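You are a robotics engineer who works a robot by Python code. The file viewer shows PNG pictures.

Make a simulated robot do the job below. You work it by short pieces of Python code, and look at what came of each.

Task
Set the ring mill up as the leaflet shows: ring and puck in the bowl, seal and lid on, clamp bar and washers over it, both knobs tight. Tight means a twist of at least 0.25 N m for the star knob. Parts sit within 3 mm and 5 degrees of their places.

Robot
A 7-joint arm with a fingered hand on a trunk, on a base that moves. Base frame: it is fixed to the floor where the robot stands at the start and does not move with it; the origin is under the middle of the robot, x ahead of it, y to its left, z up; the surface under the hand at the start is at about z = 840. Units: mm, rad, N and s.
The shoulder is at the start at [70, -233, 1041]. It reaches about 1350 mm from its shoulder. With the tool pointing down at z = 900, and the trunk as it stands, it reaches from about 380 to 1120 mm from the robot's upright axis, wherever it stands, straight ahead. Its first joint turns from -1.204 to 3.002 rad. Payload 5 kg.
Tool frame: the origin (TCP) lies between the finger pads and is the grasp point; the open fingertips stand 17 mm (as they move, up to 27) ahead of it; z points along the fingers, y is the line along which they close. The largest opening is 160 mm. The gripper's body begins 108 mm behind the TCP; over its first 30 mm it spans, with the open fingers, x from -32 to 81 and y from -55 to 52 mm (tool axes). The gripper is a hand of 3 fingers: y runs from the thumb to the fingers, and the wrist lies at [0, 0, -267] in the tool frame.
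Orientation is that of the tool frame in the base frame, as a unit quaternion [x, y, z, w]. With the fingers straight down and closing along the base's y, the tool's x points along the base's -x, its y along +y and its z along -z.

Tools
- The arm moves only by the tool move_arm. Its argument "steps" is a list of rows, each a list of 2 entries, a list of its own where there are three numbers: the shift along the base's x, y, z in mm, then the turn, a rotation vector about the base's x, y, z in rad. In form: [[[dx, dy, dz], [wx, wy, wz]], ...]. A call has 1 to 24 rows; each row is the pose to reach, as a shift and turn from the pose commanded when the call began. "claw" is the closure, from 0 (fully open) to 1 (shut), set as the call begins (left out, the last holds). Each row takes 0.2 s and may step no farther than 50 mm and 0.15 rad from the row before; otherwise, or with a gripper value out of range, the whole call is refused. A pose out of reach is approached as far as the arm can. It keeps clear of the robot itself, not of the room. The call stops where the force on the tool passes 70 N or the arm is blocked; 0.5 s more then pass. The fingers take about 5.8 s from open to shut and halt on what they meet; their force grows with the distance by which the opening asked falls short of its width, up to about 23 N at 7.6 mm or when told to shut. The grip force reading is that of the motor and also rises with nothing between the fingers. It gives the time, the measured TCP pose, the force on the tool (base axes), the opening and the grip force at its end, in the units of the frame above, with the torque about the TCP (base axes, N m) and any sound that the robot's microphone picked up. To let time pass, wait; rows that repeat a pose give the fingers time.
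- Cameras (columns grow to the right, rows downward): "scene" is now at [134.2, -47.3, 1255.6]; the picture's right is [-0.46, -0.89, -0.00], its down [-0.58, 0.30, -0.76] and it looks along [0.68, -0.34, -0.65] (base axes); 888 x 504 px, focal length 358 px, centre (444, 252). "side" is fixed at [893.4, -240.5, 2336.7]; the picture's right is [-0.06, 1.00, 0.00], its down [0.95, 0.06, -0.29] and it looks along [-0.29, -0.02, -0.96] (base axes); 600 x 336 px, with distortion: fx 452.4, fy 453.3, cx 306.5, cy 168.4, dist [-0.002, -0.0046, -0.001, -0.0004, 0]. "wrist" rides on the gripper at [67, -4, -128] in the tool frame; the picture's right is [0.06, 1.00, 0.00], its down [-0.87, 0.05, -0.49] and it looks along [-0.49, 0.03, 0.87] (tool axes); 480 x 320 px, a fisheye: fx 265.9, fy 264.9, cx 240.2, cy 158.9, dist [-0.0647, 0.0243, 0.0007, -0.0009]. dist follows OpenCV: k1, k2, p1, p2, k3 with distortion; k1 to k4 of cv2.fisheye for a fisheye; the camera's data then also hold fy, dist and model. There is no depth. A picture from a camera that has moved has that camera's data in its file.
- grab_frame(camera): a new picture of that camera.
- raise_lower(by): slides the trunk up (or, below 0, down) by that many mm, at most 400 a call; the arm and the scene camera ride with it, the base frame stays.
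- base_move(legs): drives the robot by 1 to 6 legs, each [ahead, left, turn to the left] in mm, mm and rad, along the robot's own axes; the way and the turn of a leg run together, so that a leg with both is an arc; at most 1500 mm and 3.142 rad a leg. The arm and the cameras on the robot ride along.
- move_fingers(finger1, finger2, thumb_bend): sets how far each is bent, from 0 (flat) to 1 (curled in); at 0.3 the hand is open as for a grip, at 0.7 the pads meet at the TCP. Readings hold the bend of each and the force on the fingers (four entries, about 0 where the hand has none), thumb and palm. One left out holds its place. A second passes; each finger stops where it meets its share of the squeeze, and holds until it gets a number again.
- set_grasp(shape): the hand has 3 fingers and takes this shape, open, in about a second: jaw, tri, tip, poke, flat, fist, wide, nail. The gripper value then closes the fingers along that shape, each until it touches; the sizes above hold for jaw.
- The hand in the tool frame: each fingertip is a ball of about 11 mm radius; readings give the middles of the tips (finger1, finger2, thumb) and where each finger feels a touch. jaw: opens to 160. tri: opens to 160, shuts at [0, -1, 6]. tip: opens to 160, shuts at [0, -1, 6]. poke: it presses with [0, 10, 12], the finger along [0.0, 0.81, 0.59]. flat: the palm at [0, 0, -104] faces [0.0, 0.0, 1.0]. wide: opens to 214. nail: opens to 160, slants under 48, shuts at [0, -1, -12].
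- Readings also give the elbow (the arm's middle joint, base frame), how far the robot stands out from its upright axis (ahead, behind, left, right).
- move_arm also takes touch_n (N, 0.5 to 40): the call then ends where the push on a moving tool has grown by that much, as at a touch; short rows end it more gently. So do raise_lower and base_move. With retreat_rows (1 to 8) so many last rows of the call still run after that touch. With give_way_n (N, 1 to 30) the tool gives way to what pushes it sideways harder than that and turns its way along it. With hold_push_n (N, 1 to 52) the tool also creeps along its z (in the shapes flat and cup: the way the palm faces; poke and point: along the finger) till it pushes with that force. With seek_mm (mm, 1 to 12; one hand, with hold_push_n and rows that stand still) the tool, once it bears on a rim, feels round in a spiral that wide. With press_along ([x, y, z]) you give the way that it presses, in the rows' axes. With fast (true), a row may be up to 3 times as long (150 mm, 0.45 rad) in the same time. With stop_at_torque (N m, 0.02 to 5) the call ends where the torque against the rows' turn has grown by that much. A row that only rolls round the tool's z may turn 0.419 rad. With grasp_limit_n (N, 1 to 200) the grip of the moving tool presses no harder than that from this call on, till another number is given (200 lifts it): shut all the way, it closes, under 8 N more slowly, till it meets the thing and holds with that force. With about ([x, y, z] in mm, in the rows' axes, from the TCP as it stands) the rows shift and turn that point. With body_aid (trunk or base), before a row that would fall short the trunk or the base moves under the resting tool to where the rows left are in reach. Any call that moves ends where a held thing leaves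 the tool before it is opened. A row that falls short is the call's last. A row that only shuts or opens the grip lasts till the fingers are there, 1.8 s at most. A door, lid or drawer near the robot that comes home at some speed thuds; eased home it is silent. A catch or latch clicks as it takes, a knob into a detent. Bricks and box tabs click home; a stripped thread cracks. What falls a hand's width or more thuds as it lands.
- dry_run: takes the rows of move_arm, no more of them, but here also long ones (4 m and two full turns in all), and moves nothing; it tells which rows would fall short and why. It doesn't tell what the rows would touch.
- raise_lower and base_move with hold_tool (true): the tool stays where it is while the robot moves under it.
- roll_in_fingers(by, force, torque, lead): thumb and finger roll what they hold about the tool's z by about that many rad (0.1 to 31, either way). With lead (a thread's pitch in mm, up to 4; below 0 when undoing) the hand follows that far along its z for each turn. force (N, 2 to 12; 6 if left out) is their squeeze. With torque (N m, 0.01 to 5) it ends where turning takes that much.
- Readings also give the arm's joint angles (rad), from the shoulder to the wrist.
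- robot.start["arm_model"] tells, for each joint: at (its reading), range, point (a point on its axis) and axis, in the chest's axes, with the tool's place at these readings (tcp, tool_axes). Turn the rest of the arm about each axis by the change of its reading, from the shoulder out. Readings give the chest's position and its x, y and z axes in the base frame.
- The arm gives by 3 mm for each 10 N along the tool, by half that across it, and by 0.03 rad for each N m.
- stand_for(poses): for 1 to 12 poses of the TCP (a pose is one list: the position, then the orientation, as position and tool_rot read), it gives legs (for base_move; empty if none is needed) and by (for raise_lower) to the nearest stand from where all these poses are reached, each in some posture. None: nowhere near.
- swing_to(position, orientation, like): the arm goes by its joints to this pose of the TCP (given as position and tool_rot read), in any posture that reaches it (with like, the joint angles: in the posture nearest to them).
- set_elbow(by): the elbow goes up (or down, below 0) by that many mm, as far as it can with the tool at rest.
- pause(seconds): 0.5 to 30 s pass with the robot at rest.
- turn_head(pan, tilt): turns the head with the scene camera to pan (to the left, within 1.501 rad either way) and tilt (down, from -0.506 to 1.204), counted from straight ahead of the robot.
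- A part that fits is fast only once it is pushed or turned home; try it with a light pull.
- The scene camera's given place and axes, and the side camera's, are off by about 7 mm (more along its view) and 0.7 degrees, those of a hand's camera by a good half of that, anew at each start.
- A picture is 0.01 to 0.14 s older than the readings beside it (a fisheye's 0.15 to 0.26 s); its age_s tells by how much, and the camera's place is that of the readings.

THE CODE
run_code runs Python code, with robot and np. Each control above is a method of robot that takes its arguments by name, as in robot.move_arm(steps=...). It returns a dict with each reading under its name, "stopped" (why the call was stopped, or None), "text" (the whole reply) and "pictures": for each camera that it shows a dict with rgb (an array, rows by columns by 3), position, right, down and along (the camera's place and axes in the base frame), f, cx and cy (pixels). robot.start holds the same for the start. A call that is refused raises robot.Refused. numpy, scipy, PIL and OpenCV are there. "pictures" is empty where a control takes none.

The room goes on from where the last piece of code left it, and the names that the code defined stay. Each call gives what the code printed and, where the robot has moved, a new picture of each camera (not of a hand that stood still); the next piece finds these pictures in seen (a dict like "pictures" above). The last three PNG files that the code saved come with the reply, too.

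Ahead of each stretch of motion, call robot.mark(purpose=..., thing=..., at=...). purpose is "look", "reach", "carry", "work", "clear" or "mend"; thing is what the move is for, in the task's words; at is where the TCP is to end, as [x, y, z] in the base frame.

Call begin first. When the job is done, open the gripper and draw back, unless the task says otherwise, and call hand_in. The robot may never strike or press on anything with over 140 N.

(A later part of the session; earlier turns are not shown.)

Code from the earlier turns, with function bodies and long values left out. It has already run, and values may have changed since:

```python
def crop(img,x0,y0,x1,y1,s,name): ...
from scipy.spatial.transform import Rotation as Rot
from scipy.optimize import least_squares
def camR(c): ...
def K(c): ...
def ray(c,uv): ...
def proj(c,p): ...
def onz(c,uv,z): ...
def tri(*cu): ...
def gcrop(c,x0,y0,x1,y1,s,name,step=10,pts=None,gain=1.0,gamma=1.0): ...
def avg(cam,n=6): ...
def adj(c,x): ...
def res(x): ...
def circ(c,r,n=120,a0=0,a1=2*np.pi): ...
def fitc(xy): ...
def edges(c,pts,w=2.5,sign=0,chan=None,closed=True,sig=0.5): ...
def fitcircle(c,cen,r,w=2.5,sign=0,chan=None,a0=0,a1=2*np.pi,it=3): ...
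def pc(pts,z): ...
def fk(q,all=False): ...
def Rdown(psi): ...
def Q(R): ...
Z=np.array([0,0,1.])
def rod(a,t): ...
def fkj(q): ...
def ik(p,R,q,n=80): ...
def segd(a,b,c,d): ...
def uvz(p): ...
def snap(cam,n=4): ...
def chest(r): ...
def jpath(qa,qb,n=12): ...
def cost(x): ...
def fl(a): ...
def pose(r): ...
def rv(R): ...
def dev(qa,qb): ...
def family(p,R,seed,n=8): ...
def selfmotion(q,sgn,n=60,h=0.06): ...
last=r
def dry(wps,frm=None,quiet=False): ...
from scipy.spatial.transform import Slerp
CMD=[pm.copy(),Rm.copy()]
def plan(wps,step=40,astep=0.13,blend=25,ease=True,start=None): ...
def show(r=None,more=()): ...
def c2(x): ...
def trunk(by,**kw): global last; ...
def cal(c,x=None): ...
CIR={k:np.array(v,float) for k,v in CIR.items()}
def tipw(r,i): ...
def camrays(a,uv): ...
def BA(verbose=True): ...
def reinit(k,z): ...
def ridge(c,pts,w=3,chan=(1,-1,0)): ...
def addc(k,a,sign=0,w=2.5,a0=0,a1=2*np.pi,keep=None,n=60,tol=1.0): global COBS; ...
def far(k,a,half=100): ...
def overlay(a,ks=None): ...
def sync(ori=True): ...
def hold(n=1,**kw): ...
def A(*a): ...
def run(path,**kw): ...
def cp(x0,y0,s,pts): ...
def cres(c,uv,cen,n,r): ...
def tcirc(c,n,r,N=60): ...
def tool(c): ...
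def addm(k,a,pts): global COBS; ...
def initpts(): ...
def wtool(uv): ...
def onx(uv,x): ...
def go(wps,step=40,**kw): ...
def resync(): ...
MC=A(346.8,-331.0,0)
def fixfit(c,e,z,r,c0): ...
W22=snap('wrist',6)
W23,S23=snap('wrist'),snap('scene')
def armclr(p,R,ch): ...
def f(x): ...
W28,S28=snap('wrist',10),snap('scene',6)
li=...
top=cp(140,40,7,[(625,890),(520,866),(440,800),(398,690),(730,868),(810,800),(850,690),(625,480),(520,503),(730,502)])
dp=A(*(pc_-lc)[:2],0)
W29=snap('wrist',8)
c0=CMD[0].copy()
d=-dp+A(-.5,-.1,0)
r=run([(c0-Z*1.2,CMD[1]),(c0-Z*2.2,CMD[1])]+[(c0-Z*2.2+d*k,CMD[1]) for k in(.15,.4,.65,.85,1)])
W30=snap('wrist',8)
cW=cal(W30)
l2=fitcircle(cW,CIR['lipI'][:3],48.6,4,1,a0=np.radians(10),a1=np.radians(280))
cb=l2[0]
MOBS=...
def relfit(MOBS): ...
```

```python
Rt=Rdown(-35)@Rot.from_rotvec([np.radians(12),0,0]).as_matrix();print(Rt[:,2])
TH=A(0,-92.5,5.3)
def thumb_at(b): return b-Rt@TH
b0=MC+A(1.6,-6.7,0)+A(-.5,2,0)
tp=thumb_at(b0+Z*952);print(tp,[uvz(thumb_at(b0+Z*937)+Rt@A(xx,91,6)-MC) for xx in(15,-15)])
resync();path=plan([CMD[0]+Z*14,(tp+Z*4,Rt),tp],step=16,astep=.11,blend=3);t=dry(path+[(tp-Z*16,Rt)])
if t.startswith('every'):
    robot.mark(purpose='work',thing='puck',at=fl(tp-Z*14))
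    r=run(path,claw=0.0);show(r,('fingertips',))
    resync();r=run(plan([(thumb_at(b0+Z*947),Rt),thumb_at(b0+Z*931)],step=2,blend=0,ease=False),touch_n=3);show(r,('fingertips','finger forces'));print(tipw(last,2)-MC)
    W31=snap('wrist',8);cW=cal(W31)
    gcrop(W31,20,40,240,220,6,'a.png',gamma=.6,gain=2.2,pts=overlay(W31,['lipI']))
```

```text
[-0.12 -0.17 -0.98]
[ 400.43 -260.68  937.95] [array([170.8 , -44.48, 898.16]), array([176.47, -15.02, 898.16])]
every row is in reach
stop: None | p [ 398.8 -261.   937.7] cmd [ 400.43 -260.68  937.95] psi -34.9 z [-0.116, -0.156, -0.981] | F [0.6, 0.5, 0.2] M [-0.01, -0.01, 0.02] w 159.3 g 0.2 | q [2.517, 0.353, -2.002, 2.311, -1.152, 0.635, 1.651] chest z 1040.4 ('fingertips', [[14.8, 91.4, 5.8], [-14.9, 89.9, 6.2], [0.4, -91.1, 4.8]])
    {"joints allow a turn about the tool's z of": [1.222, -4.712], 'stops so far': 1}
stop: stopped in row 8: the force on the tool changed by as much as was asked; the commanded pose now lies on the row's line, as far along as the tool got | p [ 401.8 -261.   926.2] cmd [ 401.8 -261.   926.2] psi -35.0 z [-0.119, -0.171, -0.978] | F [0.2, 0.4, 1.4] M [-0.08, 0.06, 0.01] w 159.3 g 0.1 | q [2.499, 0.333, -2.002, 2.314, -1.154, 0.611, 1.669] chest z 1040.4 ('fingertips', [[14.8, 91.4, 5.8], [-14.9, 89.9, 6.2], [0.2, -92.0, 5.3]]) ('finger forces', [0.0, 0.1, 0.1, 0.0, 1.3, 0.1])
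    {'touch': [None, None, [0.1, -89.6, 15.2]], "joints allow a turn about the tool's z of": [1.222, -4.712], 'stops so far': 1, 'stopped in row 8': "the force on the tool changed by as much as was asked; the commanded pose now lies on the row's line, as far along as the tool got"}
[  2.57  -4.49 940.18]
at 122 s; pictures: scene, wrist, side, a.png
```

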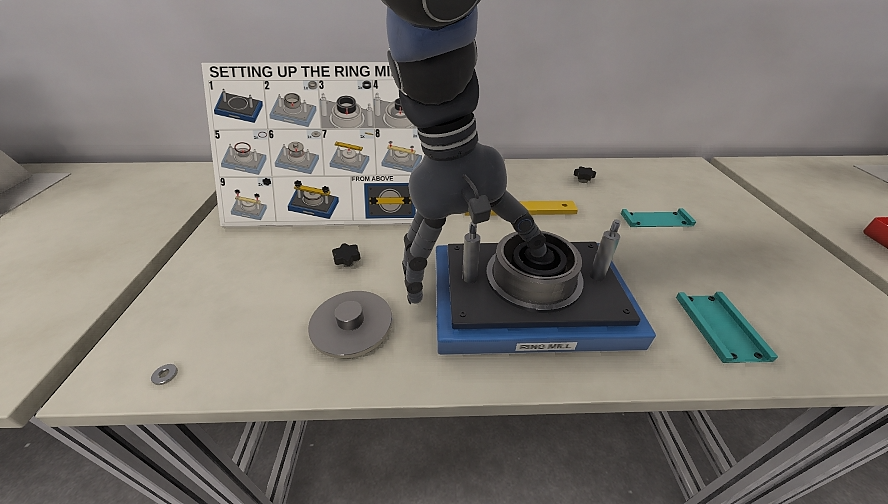

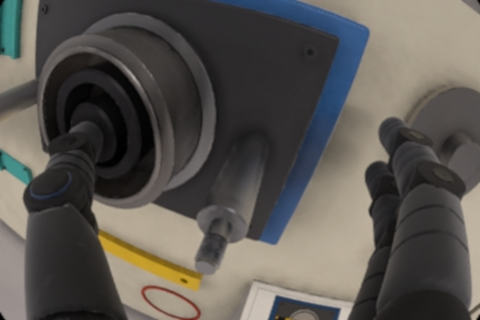

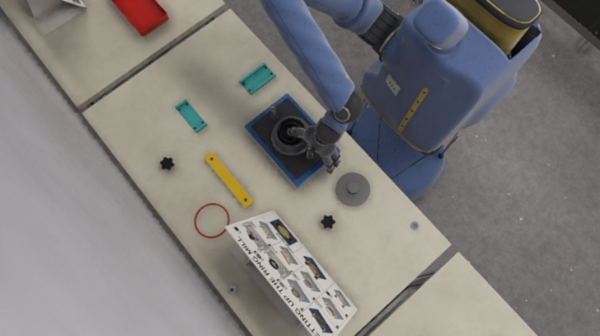

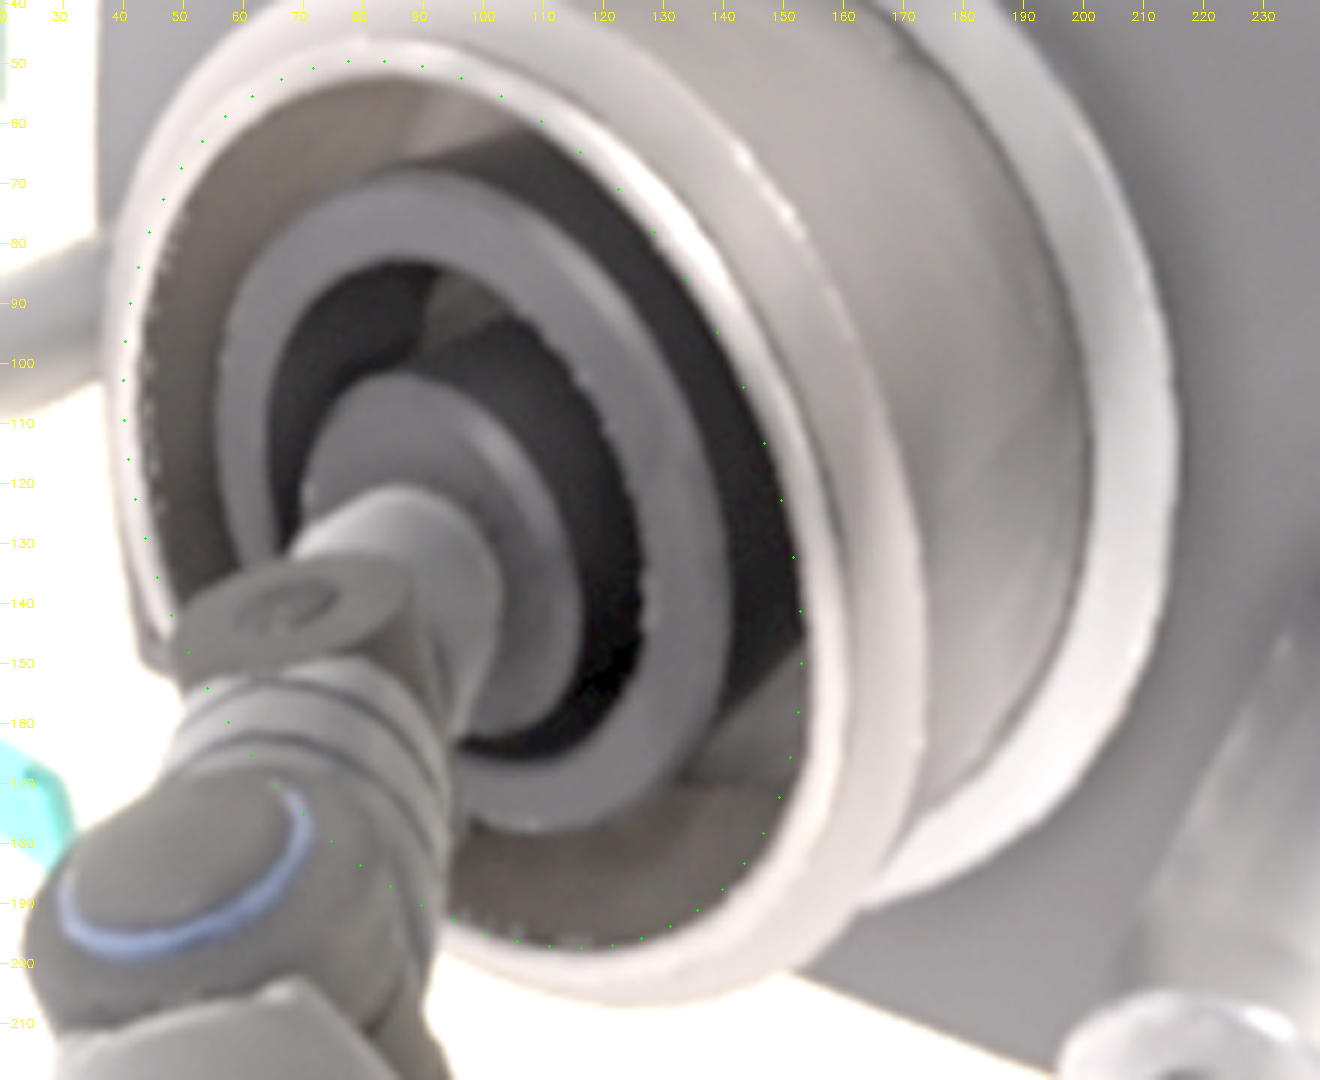

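```python
MOBS+=[('lip',W31,cp(20,40,6,[(385,73),(290,98),(205,180),(150,300),(138,420),(155,560),(490,100),(590,175),(690,295),(765,450),(805,620),(803,760),(760,875),(690,935),(600,954),(490,938)])),
('ro',W31,cp(20,40,6,[(410,170),(325,195),(255,268),(220,370),(218,470),(237,565),(500,198),(590,275),(670,395),(718,530),(730,650),(700,755),(630,815),(540,832)])),
('ri',W31,cp(20,40,6,[(400,260),(335,282),(285,345),(267,430),(275,540),(470,280),(540,340),(600,430),(638,540),(645,630),(625,708),(575,752),(510,762)])),
('pks',W31,cp(20,40,6,[(400,373),(470,395),(530,460),(570,540),(583,620),(565,695),(345,398)]))]
x=relfit(MOBS)
c0=CMD[0].copy();d=-A(x[6],x[7],0)*1.15
r=run([(c0-Z*1.4,Rt),(c0-Z*2.8,Rt)]+[(c0-Z*2.8+d*k,Rt) for k in(.12,.3,.5,.7,.88,1)]);show(r,('fingertips','finger forces'))
W32=snap('wrist',8);S32=snap('scene',6)
gcrop(W32,20,40,200,220,7,'a.png',gamma=.6,gain=2.2);gcrop(S32,490,222,590,292,14,'c.png',gamma=.6,gain=1.8)
```

```text
lip 0 -0.21 0.41; ri 0 -0.36 0.55; ro 0 0.42 0.43; pk 0 0.28 0.25; lip 1 0.19 0.74; ro 1 -0.18 0.27; ri 1 0.08 0.33; lip 2 0.03 0.56; ro 2 -0.26 0.35; ri 2 0.21 0.30; lip 3 -0.16 0.51; ro 3 0.03 0.32; ri 3 0.38 0.33; lip 4 0.16 0.46; ro 4 -0.25 0.29; lip 5 -0.13 0.78; ro 5 0.25 0.31; ri 5 0.18 0.79; lip 6 -0.20 0.56; ro 6 0.77 0.59; ri 6 -0.49 0.48; pks 6 0.25 0.36; 
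lip z,r [935.28  49.13] ring [-1.93 -1.4  37.31 29.14] puck [ 1.34 -6.4 ] 
 [[-0.34 -1.04  2.12]
 [ 0.24 -0.43 -0.34]
 [-0.05 -0.85 -0.06]
 [ 0.15  0.84 -2.16]
 [ 0.36 -0.37 -0.55]
 [ 0.37 -0.27 -0.47]
 [-2.12  1.32  0.01]]
stop: None | p [ 399.3 -254.   924.2] cmd [ 400.26 -253.64  923.4 ] psi -34.9 z [-0.123, -0.178, -0.976] | F [-0.7, -1.9, 5.1] M [-0.29, 0.19, 0.09] w 159.8 g 0.0 | q [2.496, 0.323, -1.993, 2.32, -1.155, 0.611, 1.682] chest z 1040.4 ('fingertips', [[14.8, 91.4, 5.8], [-14.9, 89.9, 6.2], [0.4, -92.5, 5.6]]) ('finger forces', [0.2, 0.0, 0.0, 0.0, 3.8, 0.0])
    {'touch': [None, None, [-0.1, -91.4, 13.6]], "joints allow a turn about the tool's z of": [1.222, -4.712], 'stops so far': 1}
at 124 s; pictures: scene, wrist, side, a.png, c.png
```

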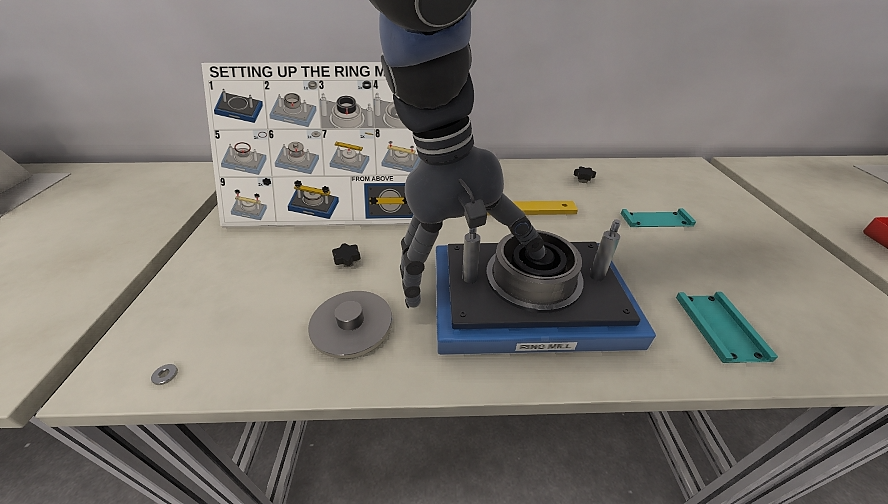

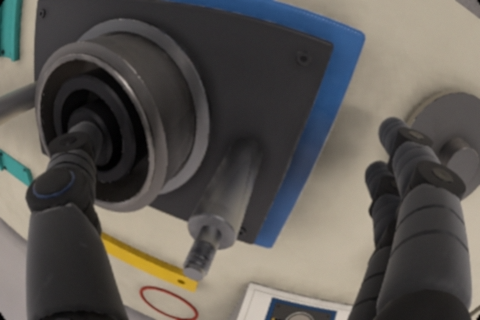

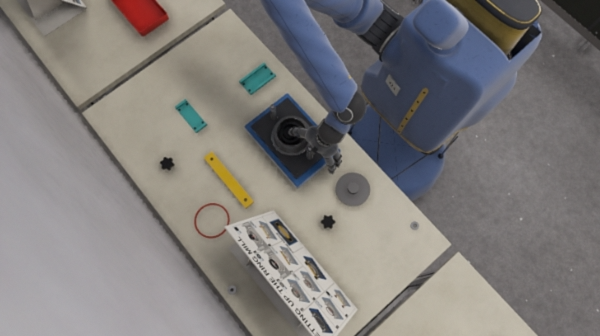

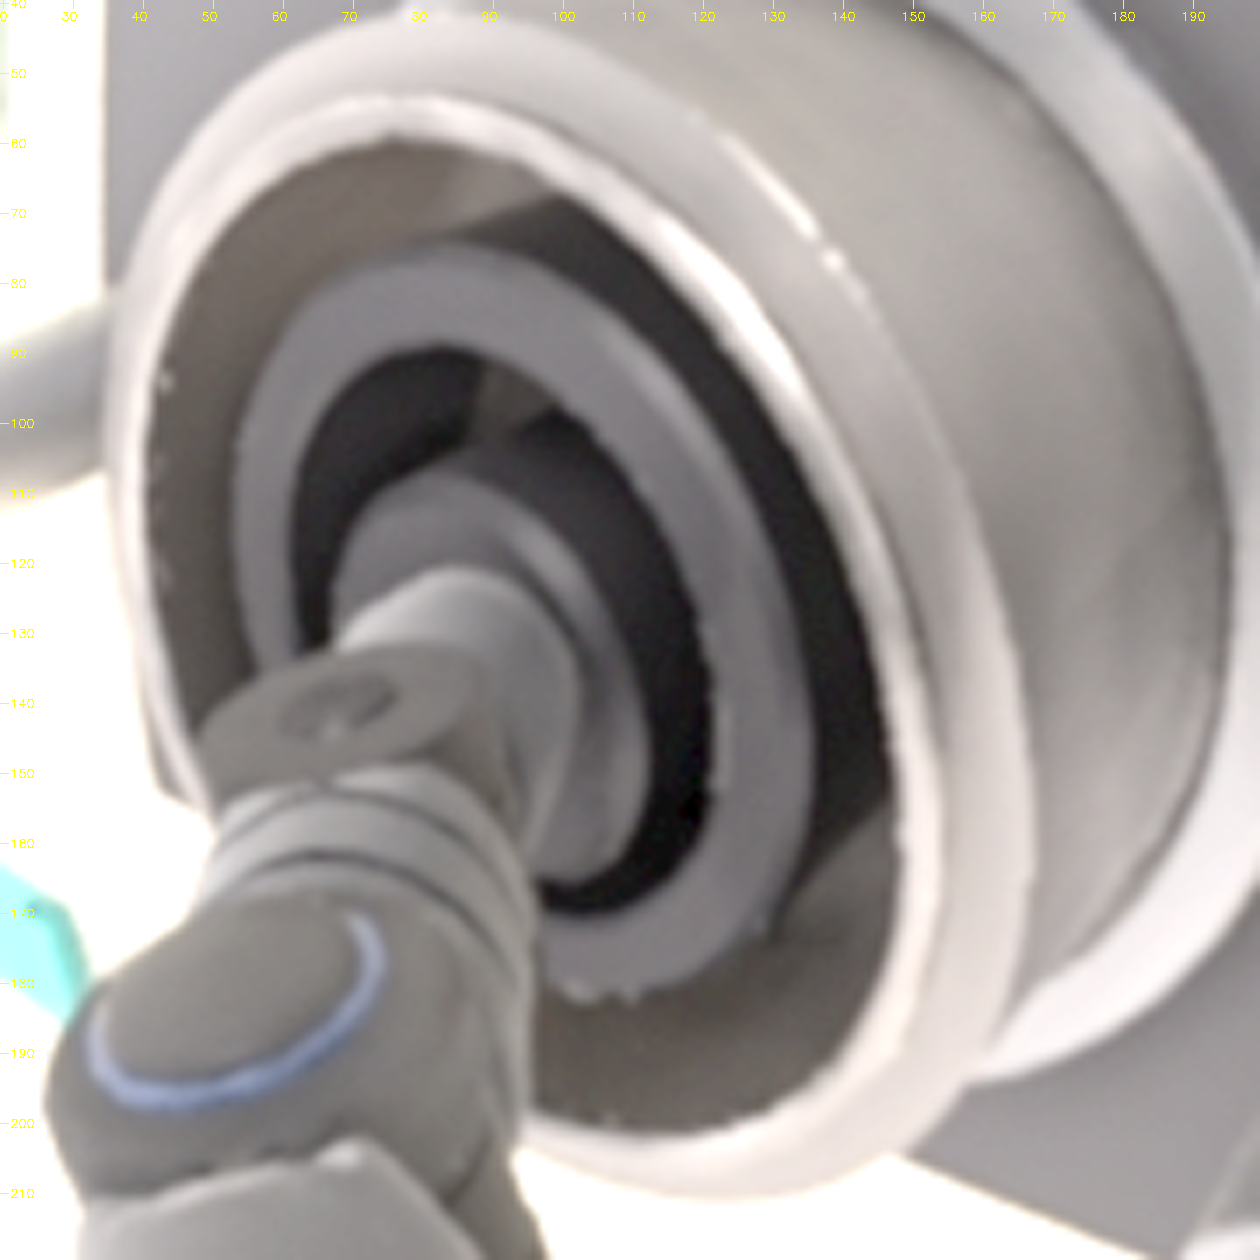

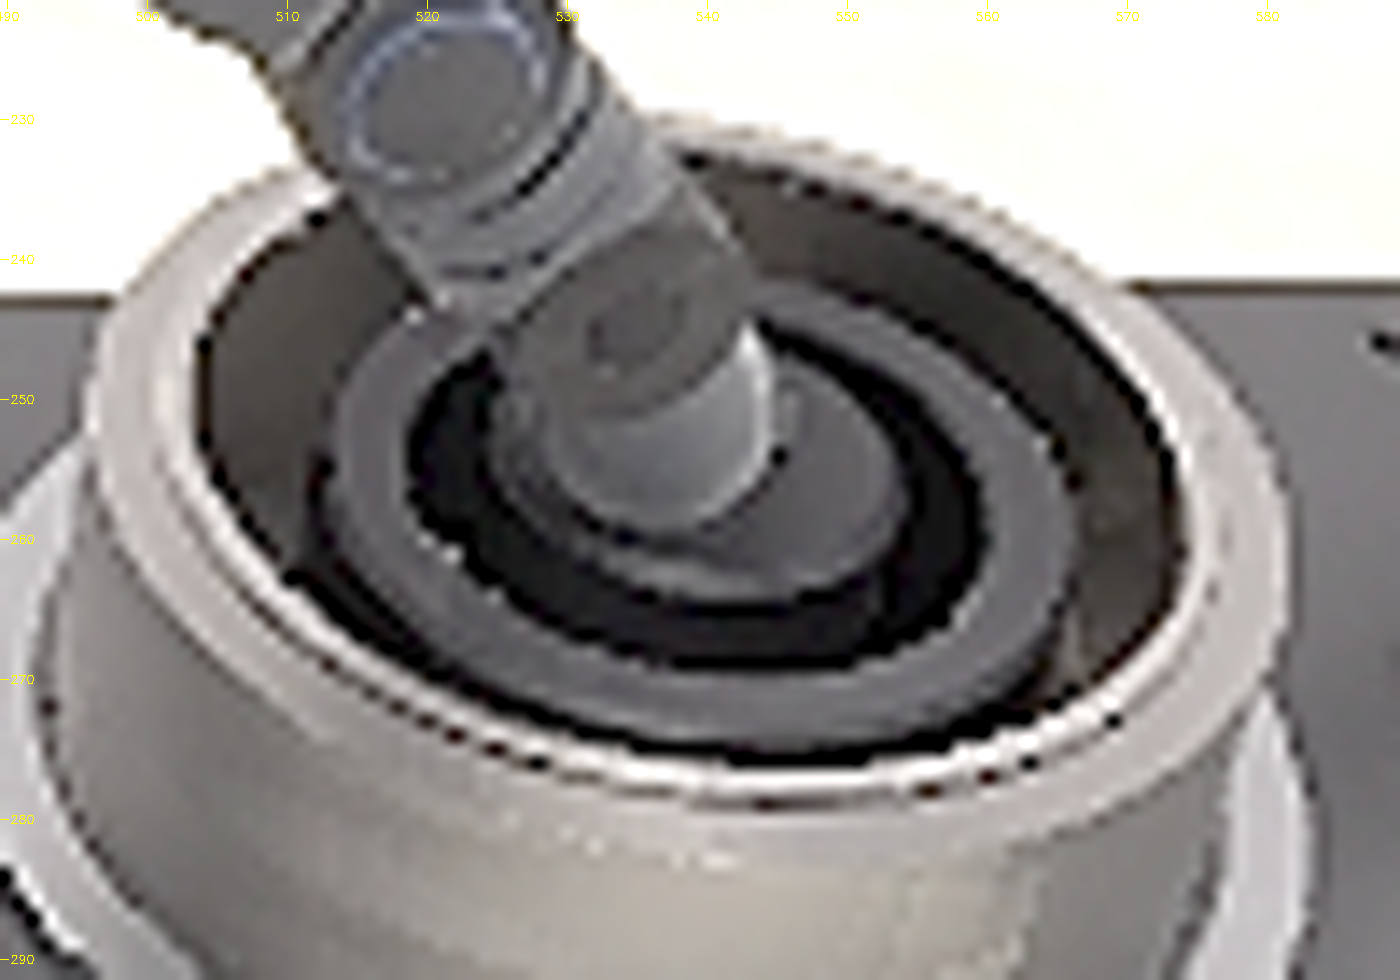

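```python
c0=CMD[0].copy();d=A(-0.8,6.5,0)
r=run([(c0-Z*1.7,Rt),(c0-Z*3.4+d*.05,Rt),(c0-Z*5+d*.1,Rt)]+[(c0-Z*5+d*k,Rt) for k in(.3,.55,.8,1)]);show(r,('fingertips','finger forces'))
W33=snap('wrist',8);S33=snap('scene',6)
gcrop(W33,20,40,200,220,7,'a.png',gamma=.6,gain=2.2);gcrop(S33,490,222,590,292,14,'c.png',gamma=.6,gain=1.8)
```

```text
stop: None | p [ 400.4 -247.3  922.9] cmd [ 399.46 -247.14  918.4 ] psi -34.7 z [-0.129, -0.193, -0.973] | F [1.4, -3.8, 9.2] M [-0.71, 0.52, 0.23] w 159.8 g 0.1 | q [2.494, 0.304, -1.983, 2.327, -1.159, 0.611, 1.702] chest z 1040.5 ('fingertips', [[14.8, 91.4, 5.8], [-14.9, 89.9, 6.2], [0.4, -92.5, 5.6]]) ('finger forces', [0.0, 0.0, 0.0, 0.0, 9.8, 0.0])
    {'touch': [None, None, [-0.2, -90.4, 14.4]], "joints allow a turn about the tool's z of": [1.222, -4.712], 'stops so far': 1}
at 126 s; pictures: scene, wrist, side, a.png, c.png
```

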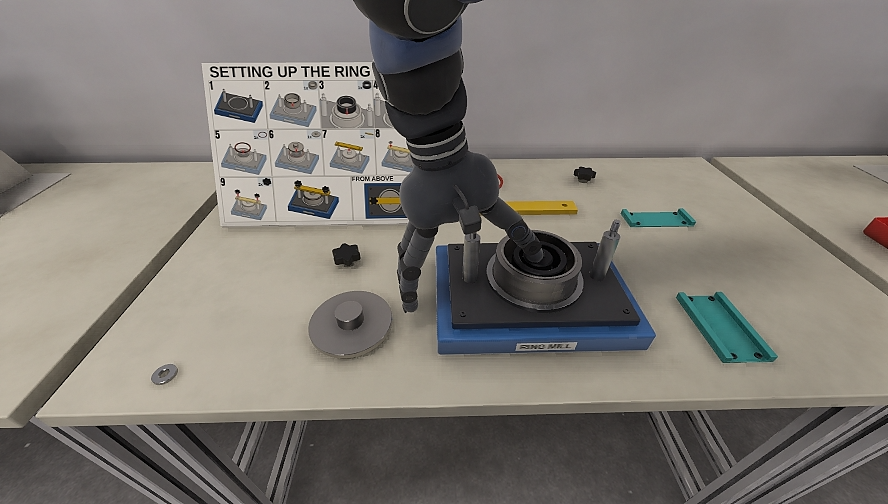

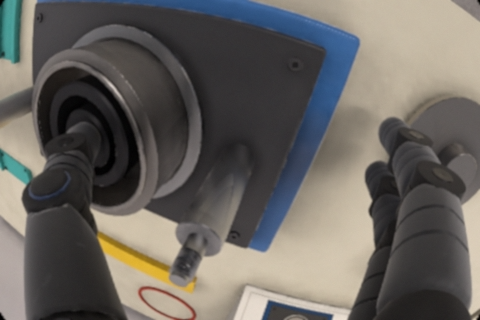

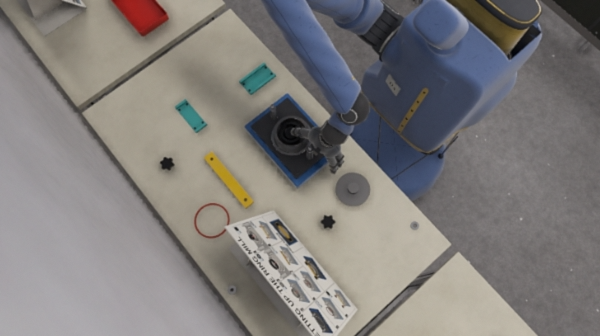

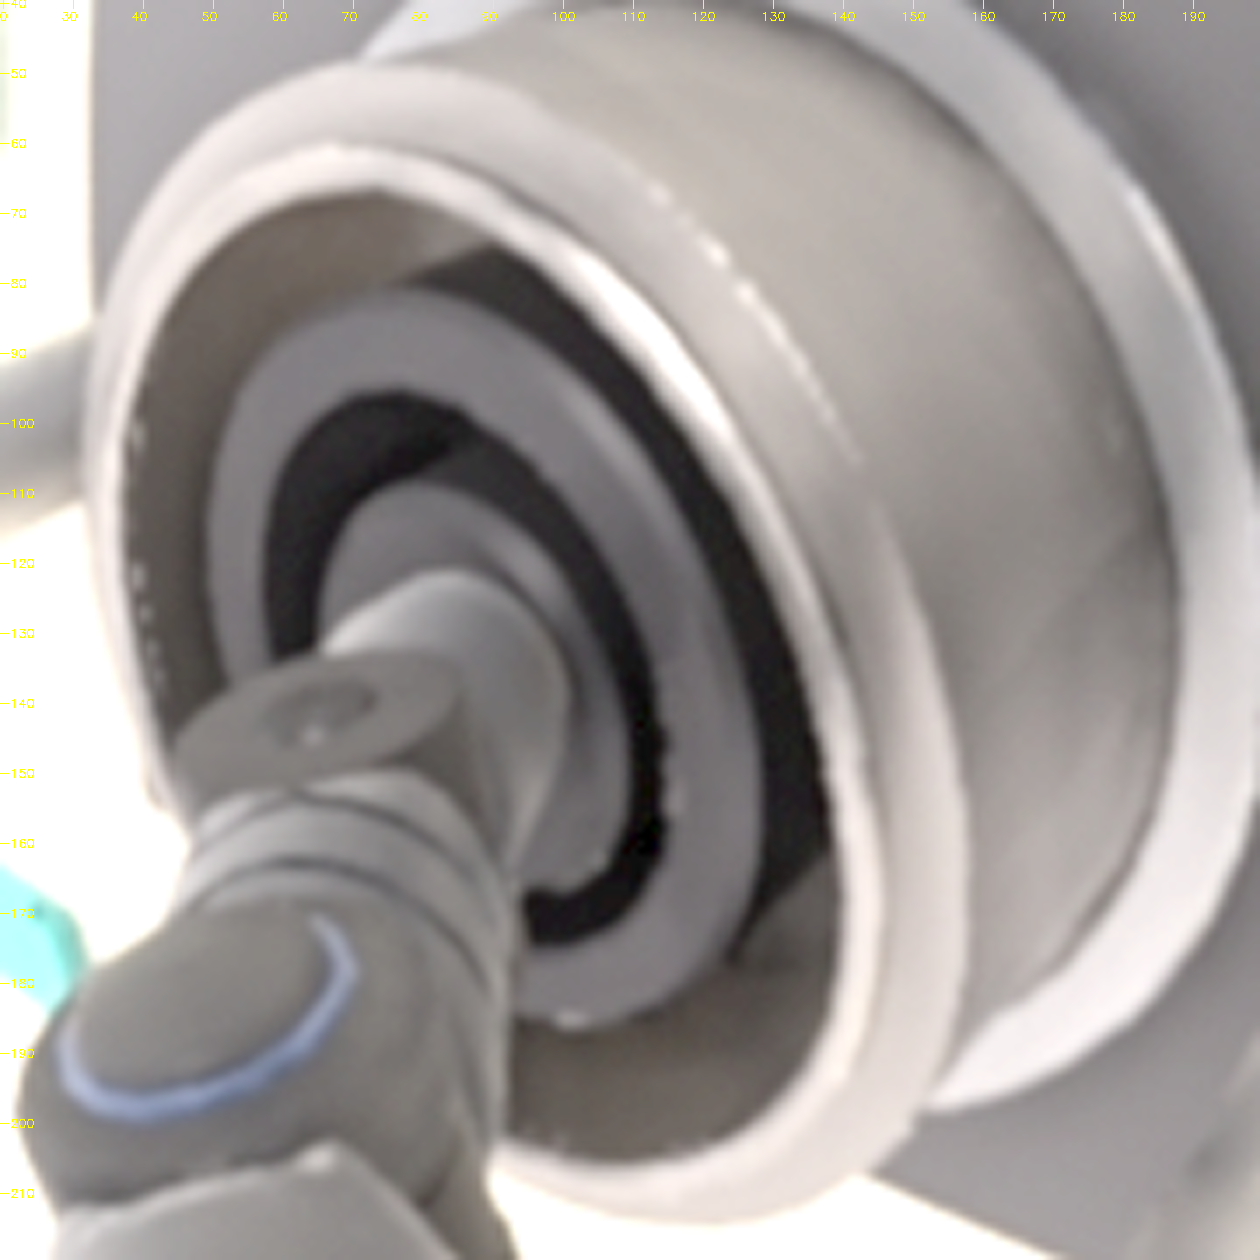

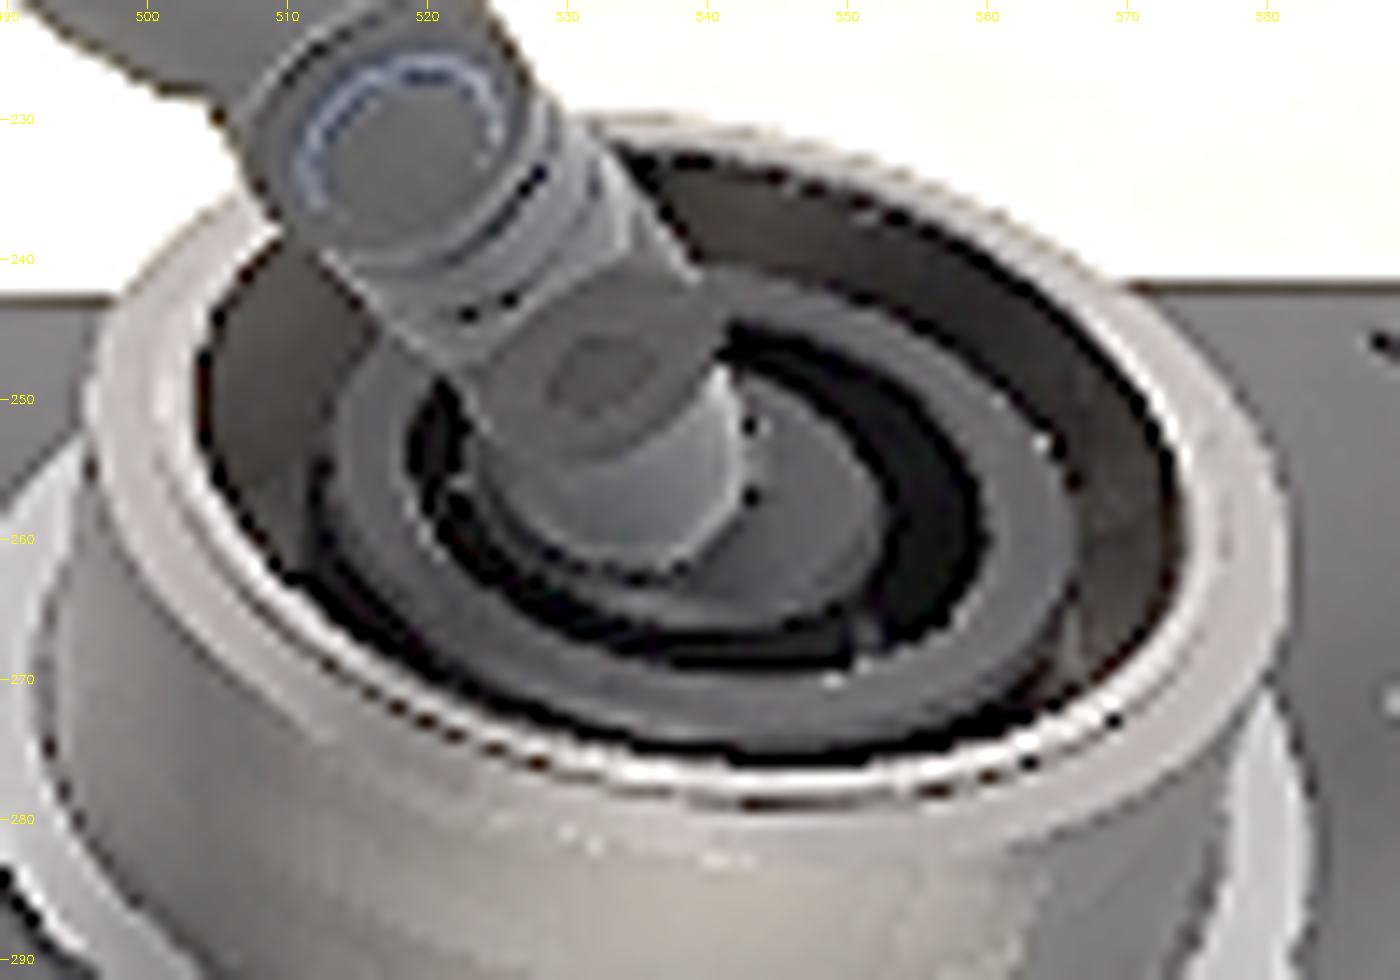

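```python
MOBS=[m for m in MOBS if not m[0].startswith('pk')]
MOBS+=[('lip',W33,cp(20,40,7,[(370,191),(270,213),(185,288),(133,400),(120,540),(138,660),(480,228),(580,305),(690,435),(775,590),(828,770),(838,930),(805,1060),(730,1138),(620,1163),(520,1142)])),
('ro',W33,cp(20,40,7,[(400,290),(310,314),(240,390),(210,500),(212,610),(490,315),(590,392),(680,515),(742,660),(763,800),(742,930),(680,1005),(590,1028)])),
('ri',W33,cp(20,40,7,[(390,390),(325,415),(280,480),(264,570),(272,650),(470,412),(545,475),(610,570),(655,685),(670,800),(655,885),(605,938),(550,946)])),
('pks',W33,cp(20,40,7,[(420,478),(490,500),(555,560),(605,650),(630,750),(620,840),(360,500)])),('pk',W33,cp(20,40,7,[(318,620),(326,555),(555,895)])),
('lip',S33,cp(490,222,14,[(192,390),(212,308),(640,143),(780,165),(960,240),(1100,335),(1170,440),(1190,540),(1160,640),(1070,715),(940,757),(790,770),(610,748),(440,690),(290,590),(217,495)])),
('ri',S33,cp(490,222,14,[(403,455),(430,385),(790,335),(900,400),(970,480),(988,550),(952,628),(860,670),(750,674),(620,660),(500,610),(425,535)])),
('pks',S33,cp(490,222,14,[(885,520),(865,585),(810,620),(740,630),(660,620)])),('pk',S33,cp(490,222,14,[(850,450),(790,398)]))]
x=relfit(MOBS);print(tipw(last,2)-MC)
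```

```text
lip 0 -0.14 0.47; ri 0 -0.19 0.47; ro 0 0.35 0.41; lip 1 0.23 0.78; ro 1 -0.31 0.29; ri 1 0.20 0.34; lip 2 0.08 0.62; ro 2 -0.38 0.39; ri 2 0.34 0.35; lip 3 -0.09 0.51; ro 3 -0.08 0.31; ri 3 0.52 0.36; lip 4 0.23 0.46; ro 4 -0.36 0.28; lip 5 -0.03 0.65; ro 5 0.13 0.30; ri 5 0.31 0.74; lip 6 -0.16 0.57; ro 6 0.61 0.54; ri 6 -0.39 0.44; lip 7 -0.21 0.21; ro 7 0.97 0.41; ri 7 -0.45 0.29; pks 7 0.24 0.28; pk 7 1.74 0.50; lip 8 -0.04 0.47; ri 8 -0.08 0.62; pks 8 -0.19 0.48; pk 8 -0.07 0.12; 
lip z,r [935.52  49.  ] ring [-1.78 -1.31 37.43 29.01] puck [-0.18 -1.16] 
 [[-0.14 -1.06  2.23]
 [ 0.41 -0.42 -0.33]
 [ 0.09 -0.87 -0.05]
 [ 0.27  0.89 -2.16]
 [ 0.47 -0.29 -0.48]
 [ 0.47 -0.26 -0.46]
 [-2.17  1.19 -0.11]
 [-0.39  0.98 -0.04]
 [ 0.06  0.39 -0.07]]
[  1.32   8.88 938.9 ]
at 126 s; pictures: none, as the robot has not moved
```

```python
c0=CMD[0].copy();Rt0=Rt
Rt=Rdown(-8)@Rot.from_rotvec([np.radians(11),0,0]).as_matrix()
dr=A(np.cos(.75),np.sin(.75),0);b0=MC+A(-1.8,-1.3,0)+dr*32.3
tp=thumb_at(b0+Z*950)
path=[(c0+Z*z,Rt0) for z in(4,9,16)]
for k in(.2,.45,.7,.9,1):
    Rk=Slerp([0,1],Rot.from_matrix([Rt0,Rt]))(k).as_matrix();path.append(((MC+A(1.3,8.9,950))*(1-k)+(b0+Z*950)*k-Rk@TH,Rk))
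t=dry(path+[(tp-Z*20+A(3,3,0),Rt)],frm=CMD)
print([ (thumb_at(b0+Z*938)+Rt@a-A(415,-265,0)) for a in(A(0,-83,-21),A(0,-67,-58),A(0,-40,-105))],[uvz(thumb_at(b0+Z*932)+Rt@A(xx,91,6)-MC) for xx in(15,-15)])
if t.startswith('every'):
    robot.mark(purpose='work',thing='ring',at=fl(tp-Z*12))
    r=run(path);show(r)
    resync();r=run(plan([(thumb_at(b0+Z*946),Rt),thumb_at(b0+Z*932)],step=2,blend=0,ease=False),touch_n=3);show(r,('finger forces',));print(tipw(last,2)-MC,b0-MC)
    W34=snap('wrist',8);S34=snap('scene',6)
    gcrop(W34,0,20,180,220,6,'a.png',gamma=.6,gain=2.2);gcrop(S34,490,222,590,292,14,'c.png',gamma=.6,gain=1.8)
```

```text
every row is in reach
[array([-44.37, -31.08, 962.  ]), array([-41.2 ,  -8.53, 995.27]), array([ -36.27,   26.59, 1036.26])] [array([ 162.93, -122.06,  896.3 ]), array([181.36, -98.39, 896.3 ])]
stop: None | p [ 383.9 -218.2  938.3] cmd [ 381.41 -219.36  937.55] psi -8.3 z [-0.026, -0.194, -0.981] | F [0.3, -0.6, -0.5] M [0.0, 0.03, -0.01] w 159.8 g 0.0 | q [2.55, 0.349, -1.916, 2.423, -1.098, 0.578, 1.358] chest z 1039.9
    {"joints allow a turn about the tool's z of": [1.571, -4.363], 'stops so far': 1}
stop: stopped in row 9: the force on the tool changed by as much as was asked; the commanded pose now lies on the row's line, as far along as the tool got | p [ 380.2 -220.3  927.6] cmd [ 380.2 -220.3  927.6] psi -8.0 z [-0.023, -0.194, -0.981] | F [0.1, -0.4, 1.3] M [-0.07, 0.03, -0.02] w 159.0 g 0.0 | q [2.532, 0.347, -1.918, 2.436, -1.096, 0.553, 1.365] chest z 1039.9 ('finger forces', [0.1, 0.0, 0.0, 0.0, 1.0, 0.1])
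    {'touch': [None, None, [0.1, -90.4, 14.8]], "joints allow a turn about the tool's z of": [1.571, -4.363], 'stops so far': 1, 'stopped in row 9': "the force on the tool changed by as much as was asked; the commanded pose now lies on the row's line, as far along as the tool got"}
[ 20.6   19.23 942.52] [21.83 20.72  0.  ]
at 130 s; pictures: scene, wrist, side, a.png, c.png
```

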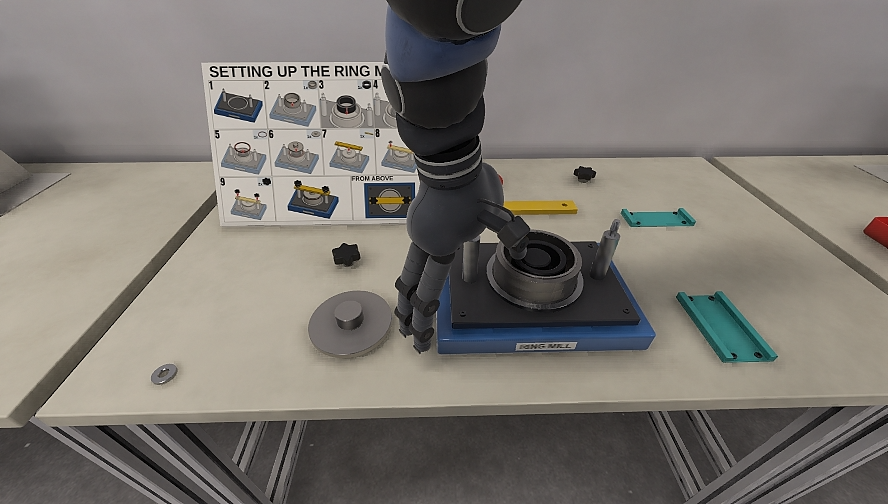

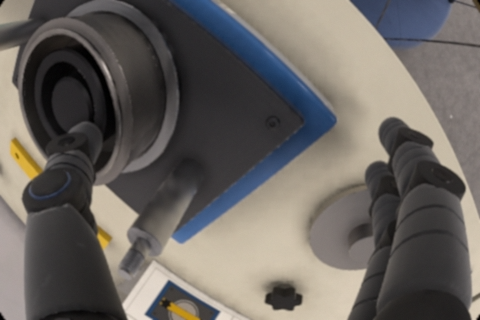

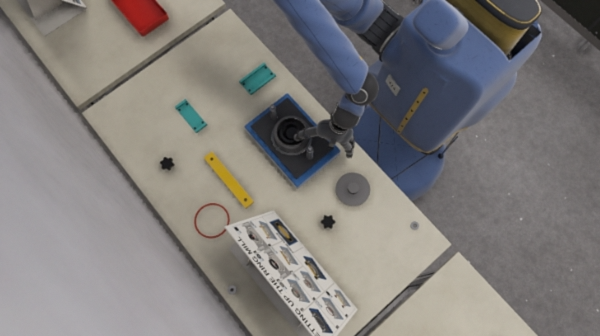

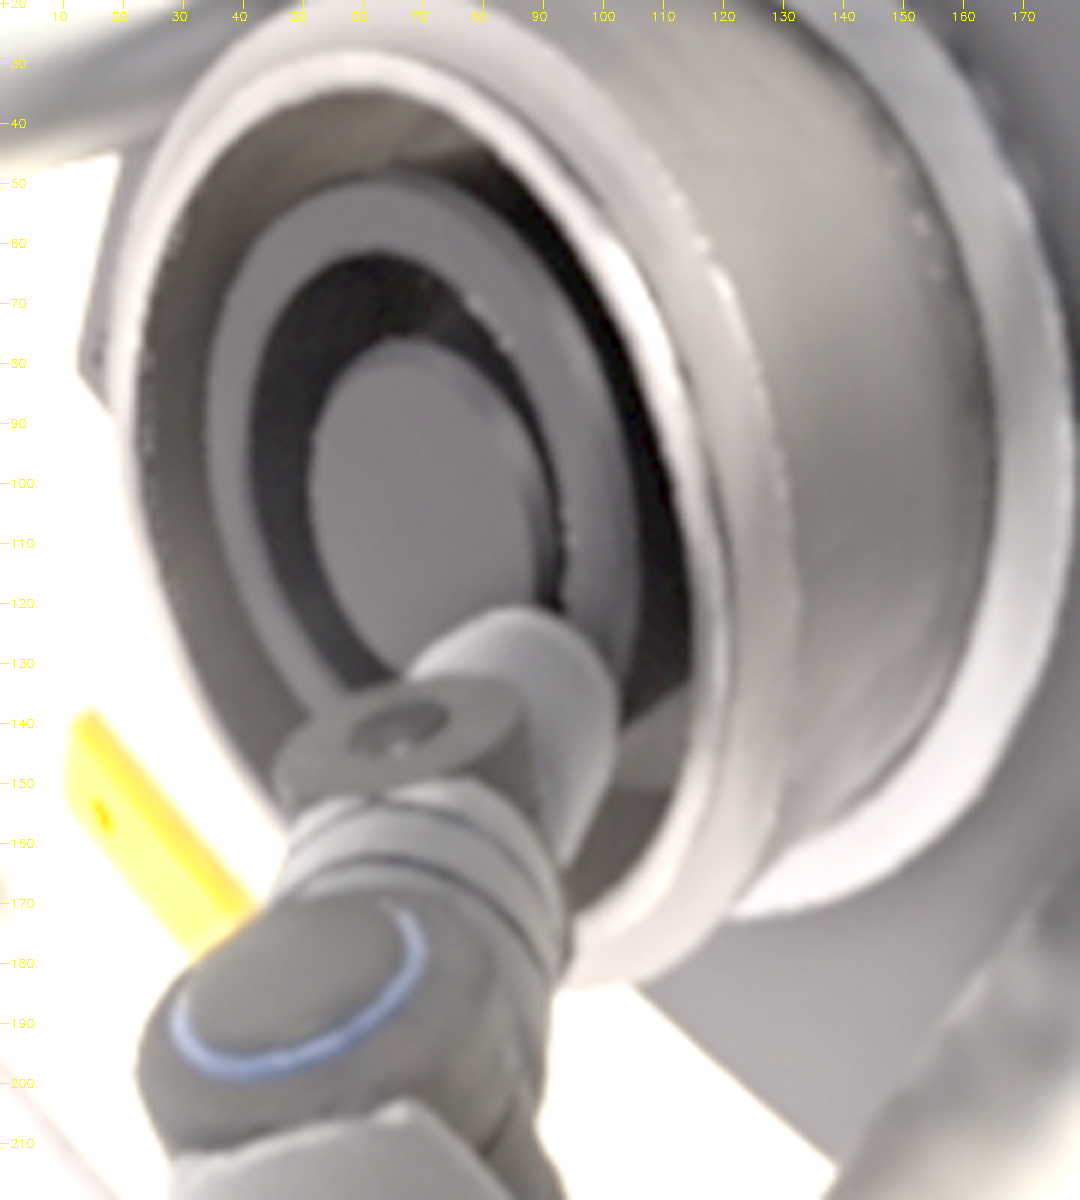

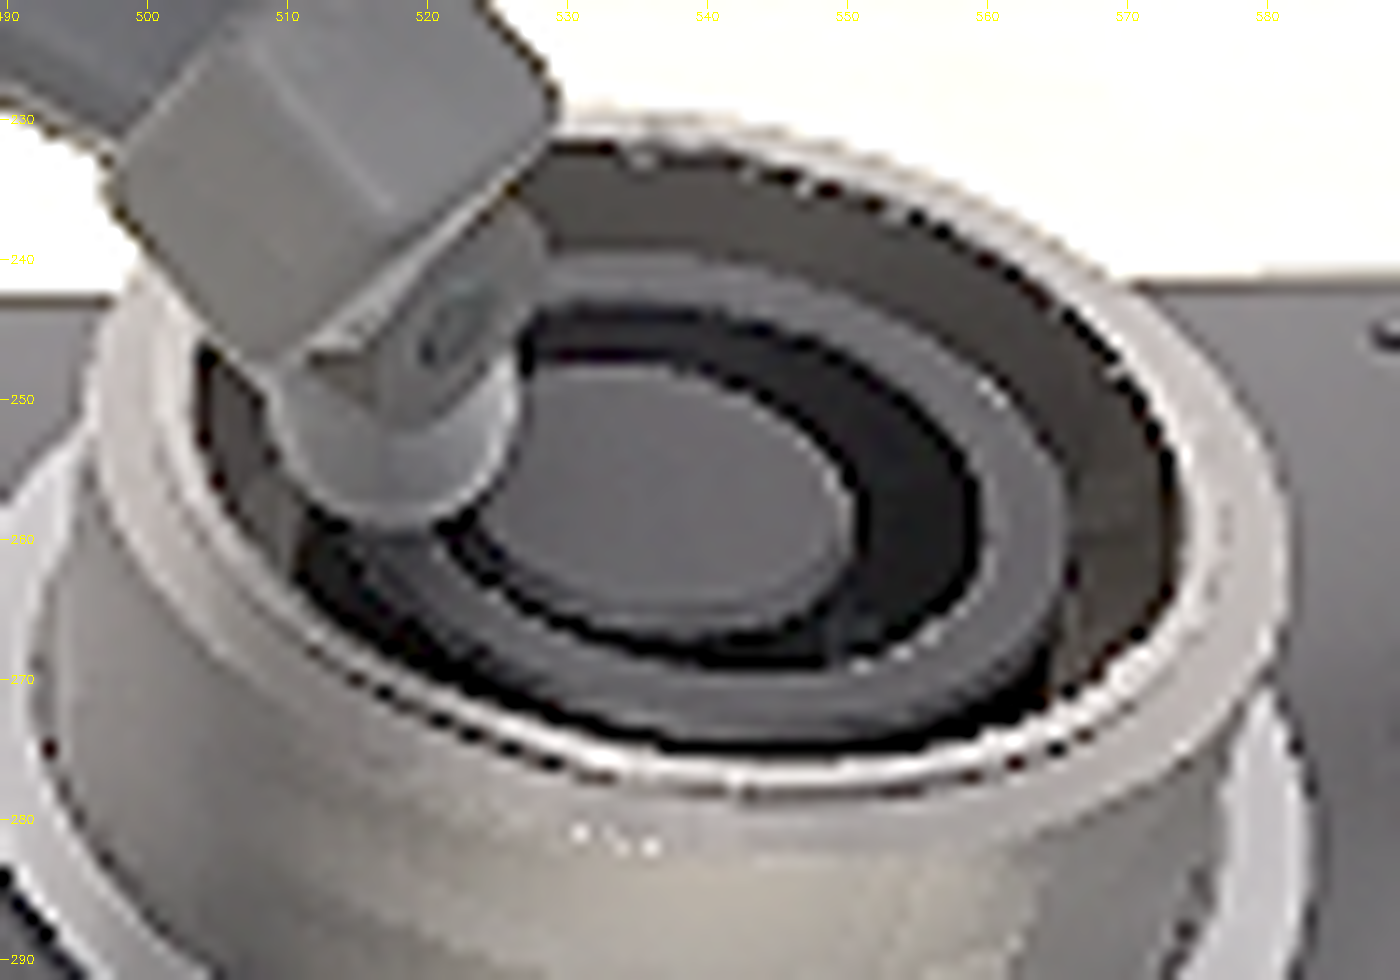

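```python
c0=CMD[0].copy();d=A(3.0,2.2,0)
r=run([(c0-Z*2,Rt),(c0-Z*4.5+d*.1,Rt),(c0-Z*7.5+d*.2,Rt)]+[(c0-Z*7.5+d*k,Rt) for k in(.5,.8,1)]+[(c0+Z*z+d*k,Rt) for z,k in((-5,.95),(-2,.8),(3,.7),(9,.7))]);show(r,('finger forces',))
W35=snap('wrist',8);S35=snap('scene',6)
gcrop(W35,0,20,180,220,6,'a.png',gamma=.6,gain=2.2);gcrop(S35,490,222,590,292,14,'c.png',gamma=.6,gain=1.8)
```

```text
stop: None | p [ 380.2 -216.5  935.9] cmd [ 382.3  -218.76  936.6 ] psi -7.8 z [-0.025, -0.184, -0.983] | F [-0.4, -0.3, 0.0] M [0.0, -0.01, 0.01] w 159.6 g 0.0 | q [2.536, 0.36, -1.906, 2.426, -1.103, 0.576, 1.354] chest z 1039.9 ('finger forces', [0.0, 0.0, 0.1, 0.0, 0.1, 0.1])
    {"joints allow a turn about the tool's z of": [1.571, -4.363], 'stops so far': 1}
at 133 s; pictures: scene, wrist, side, a.png, c.png
```

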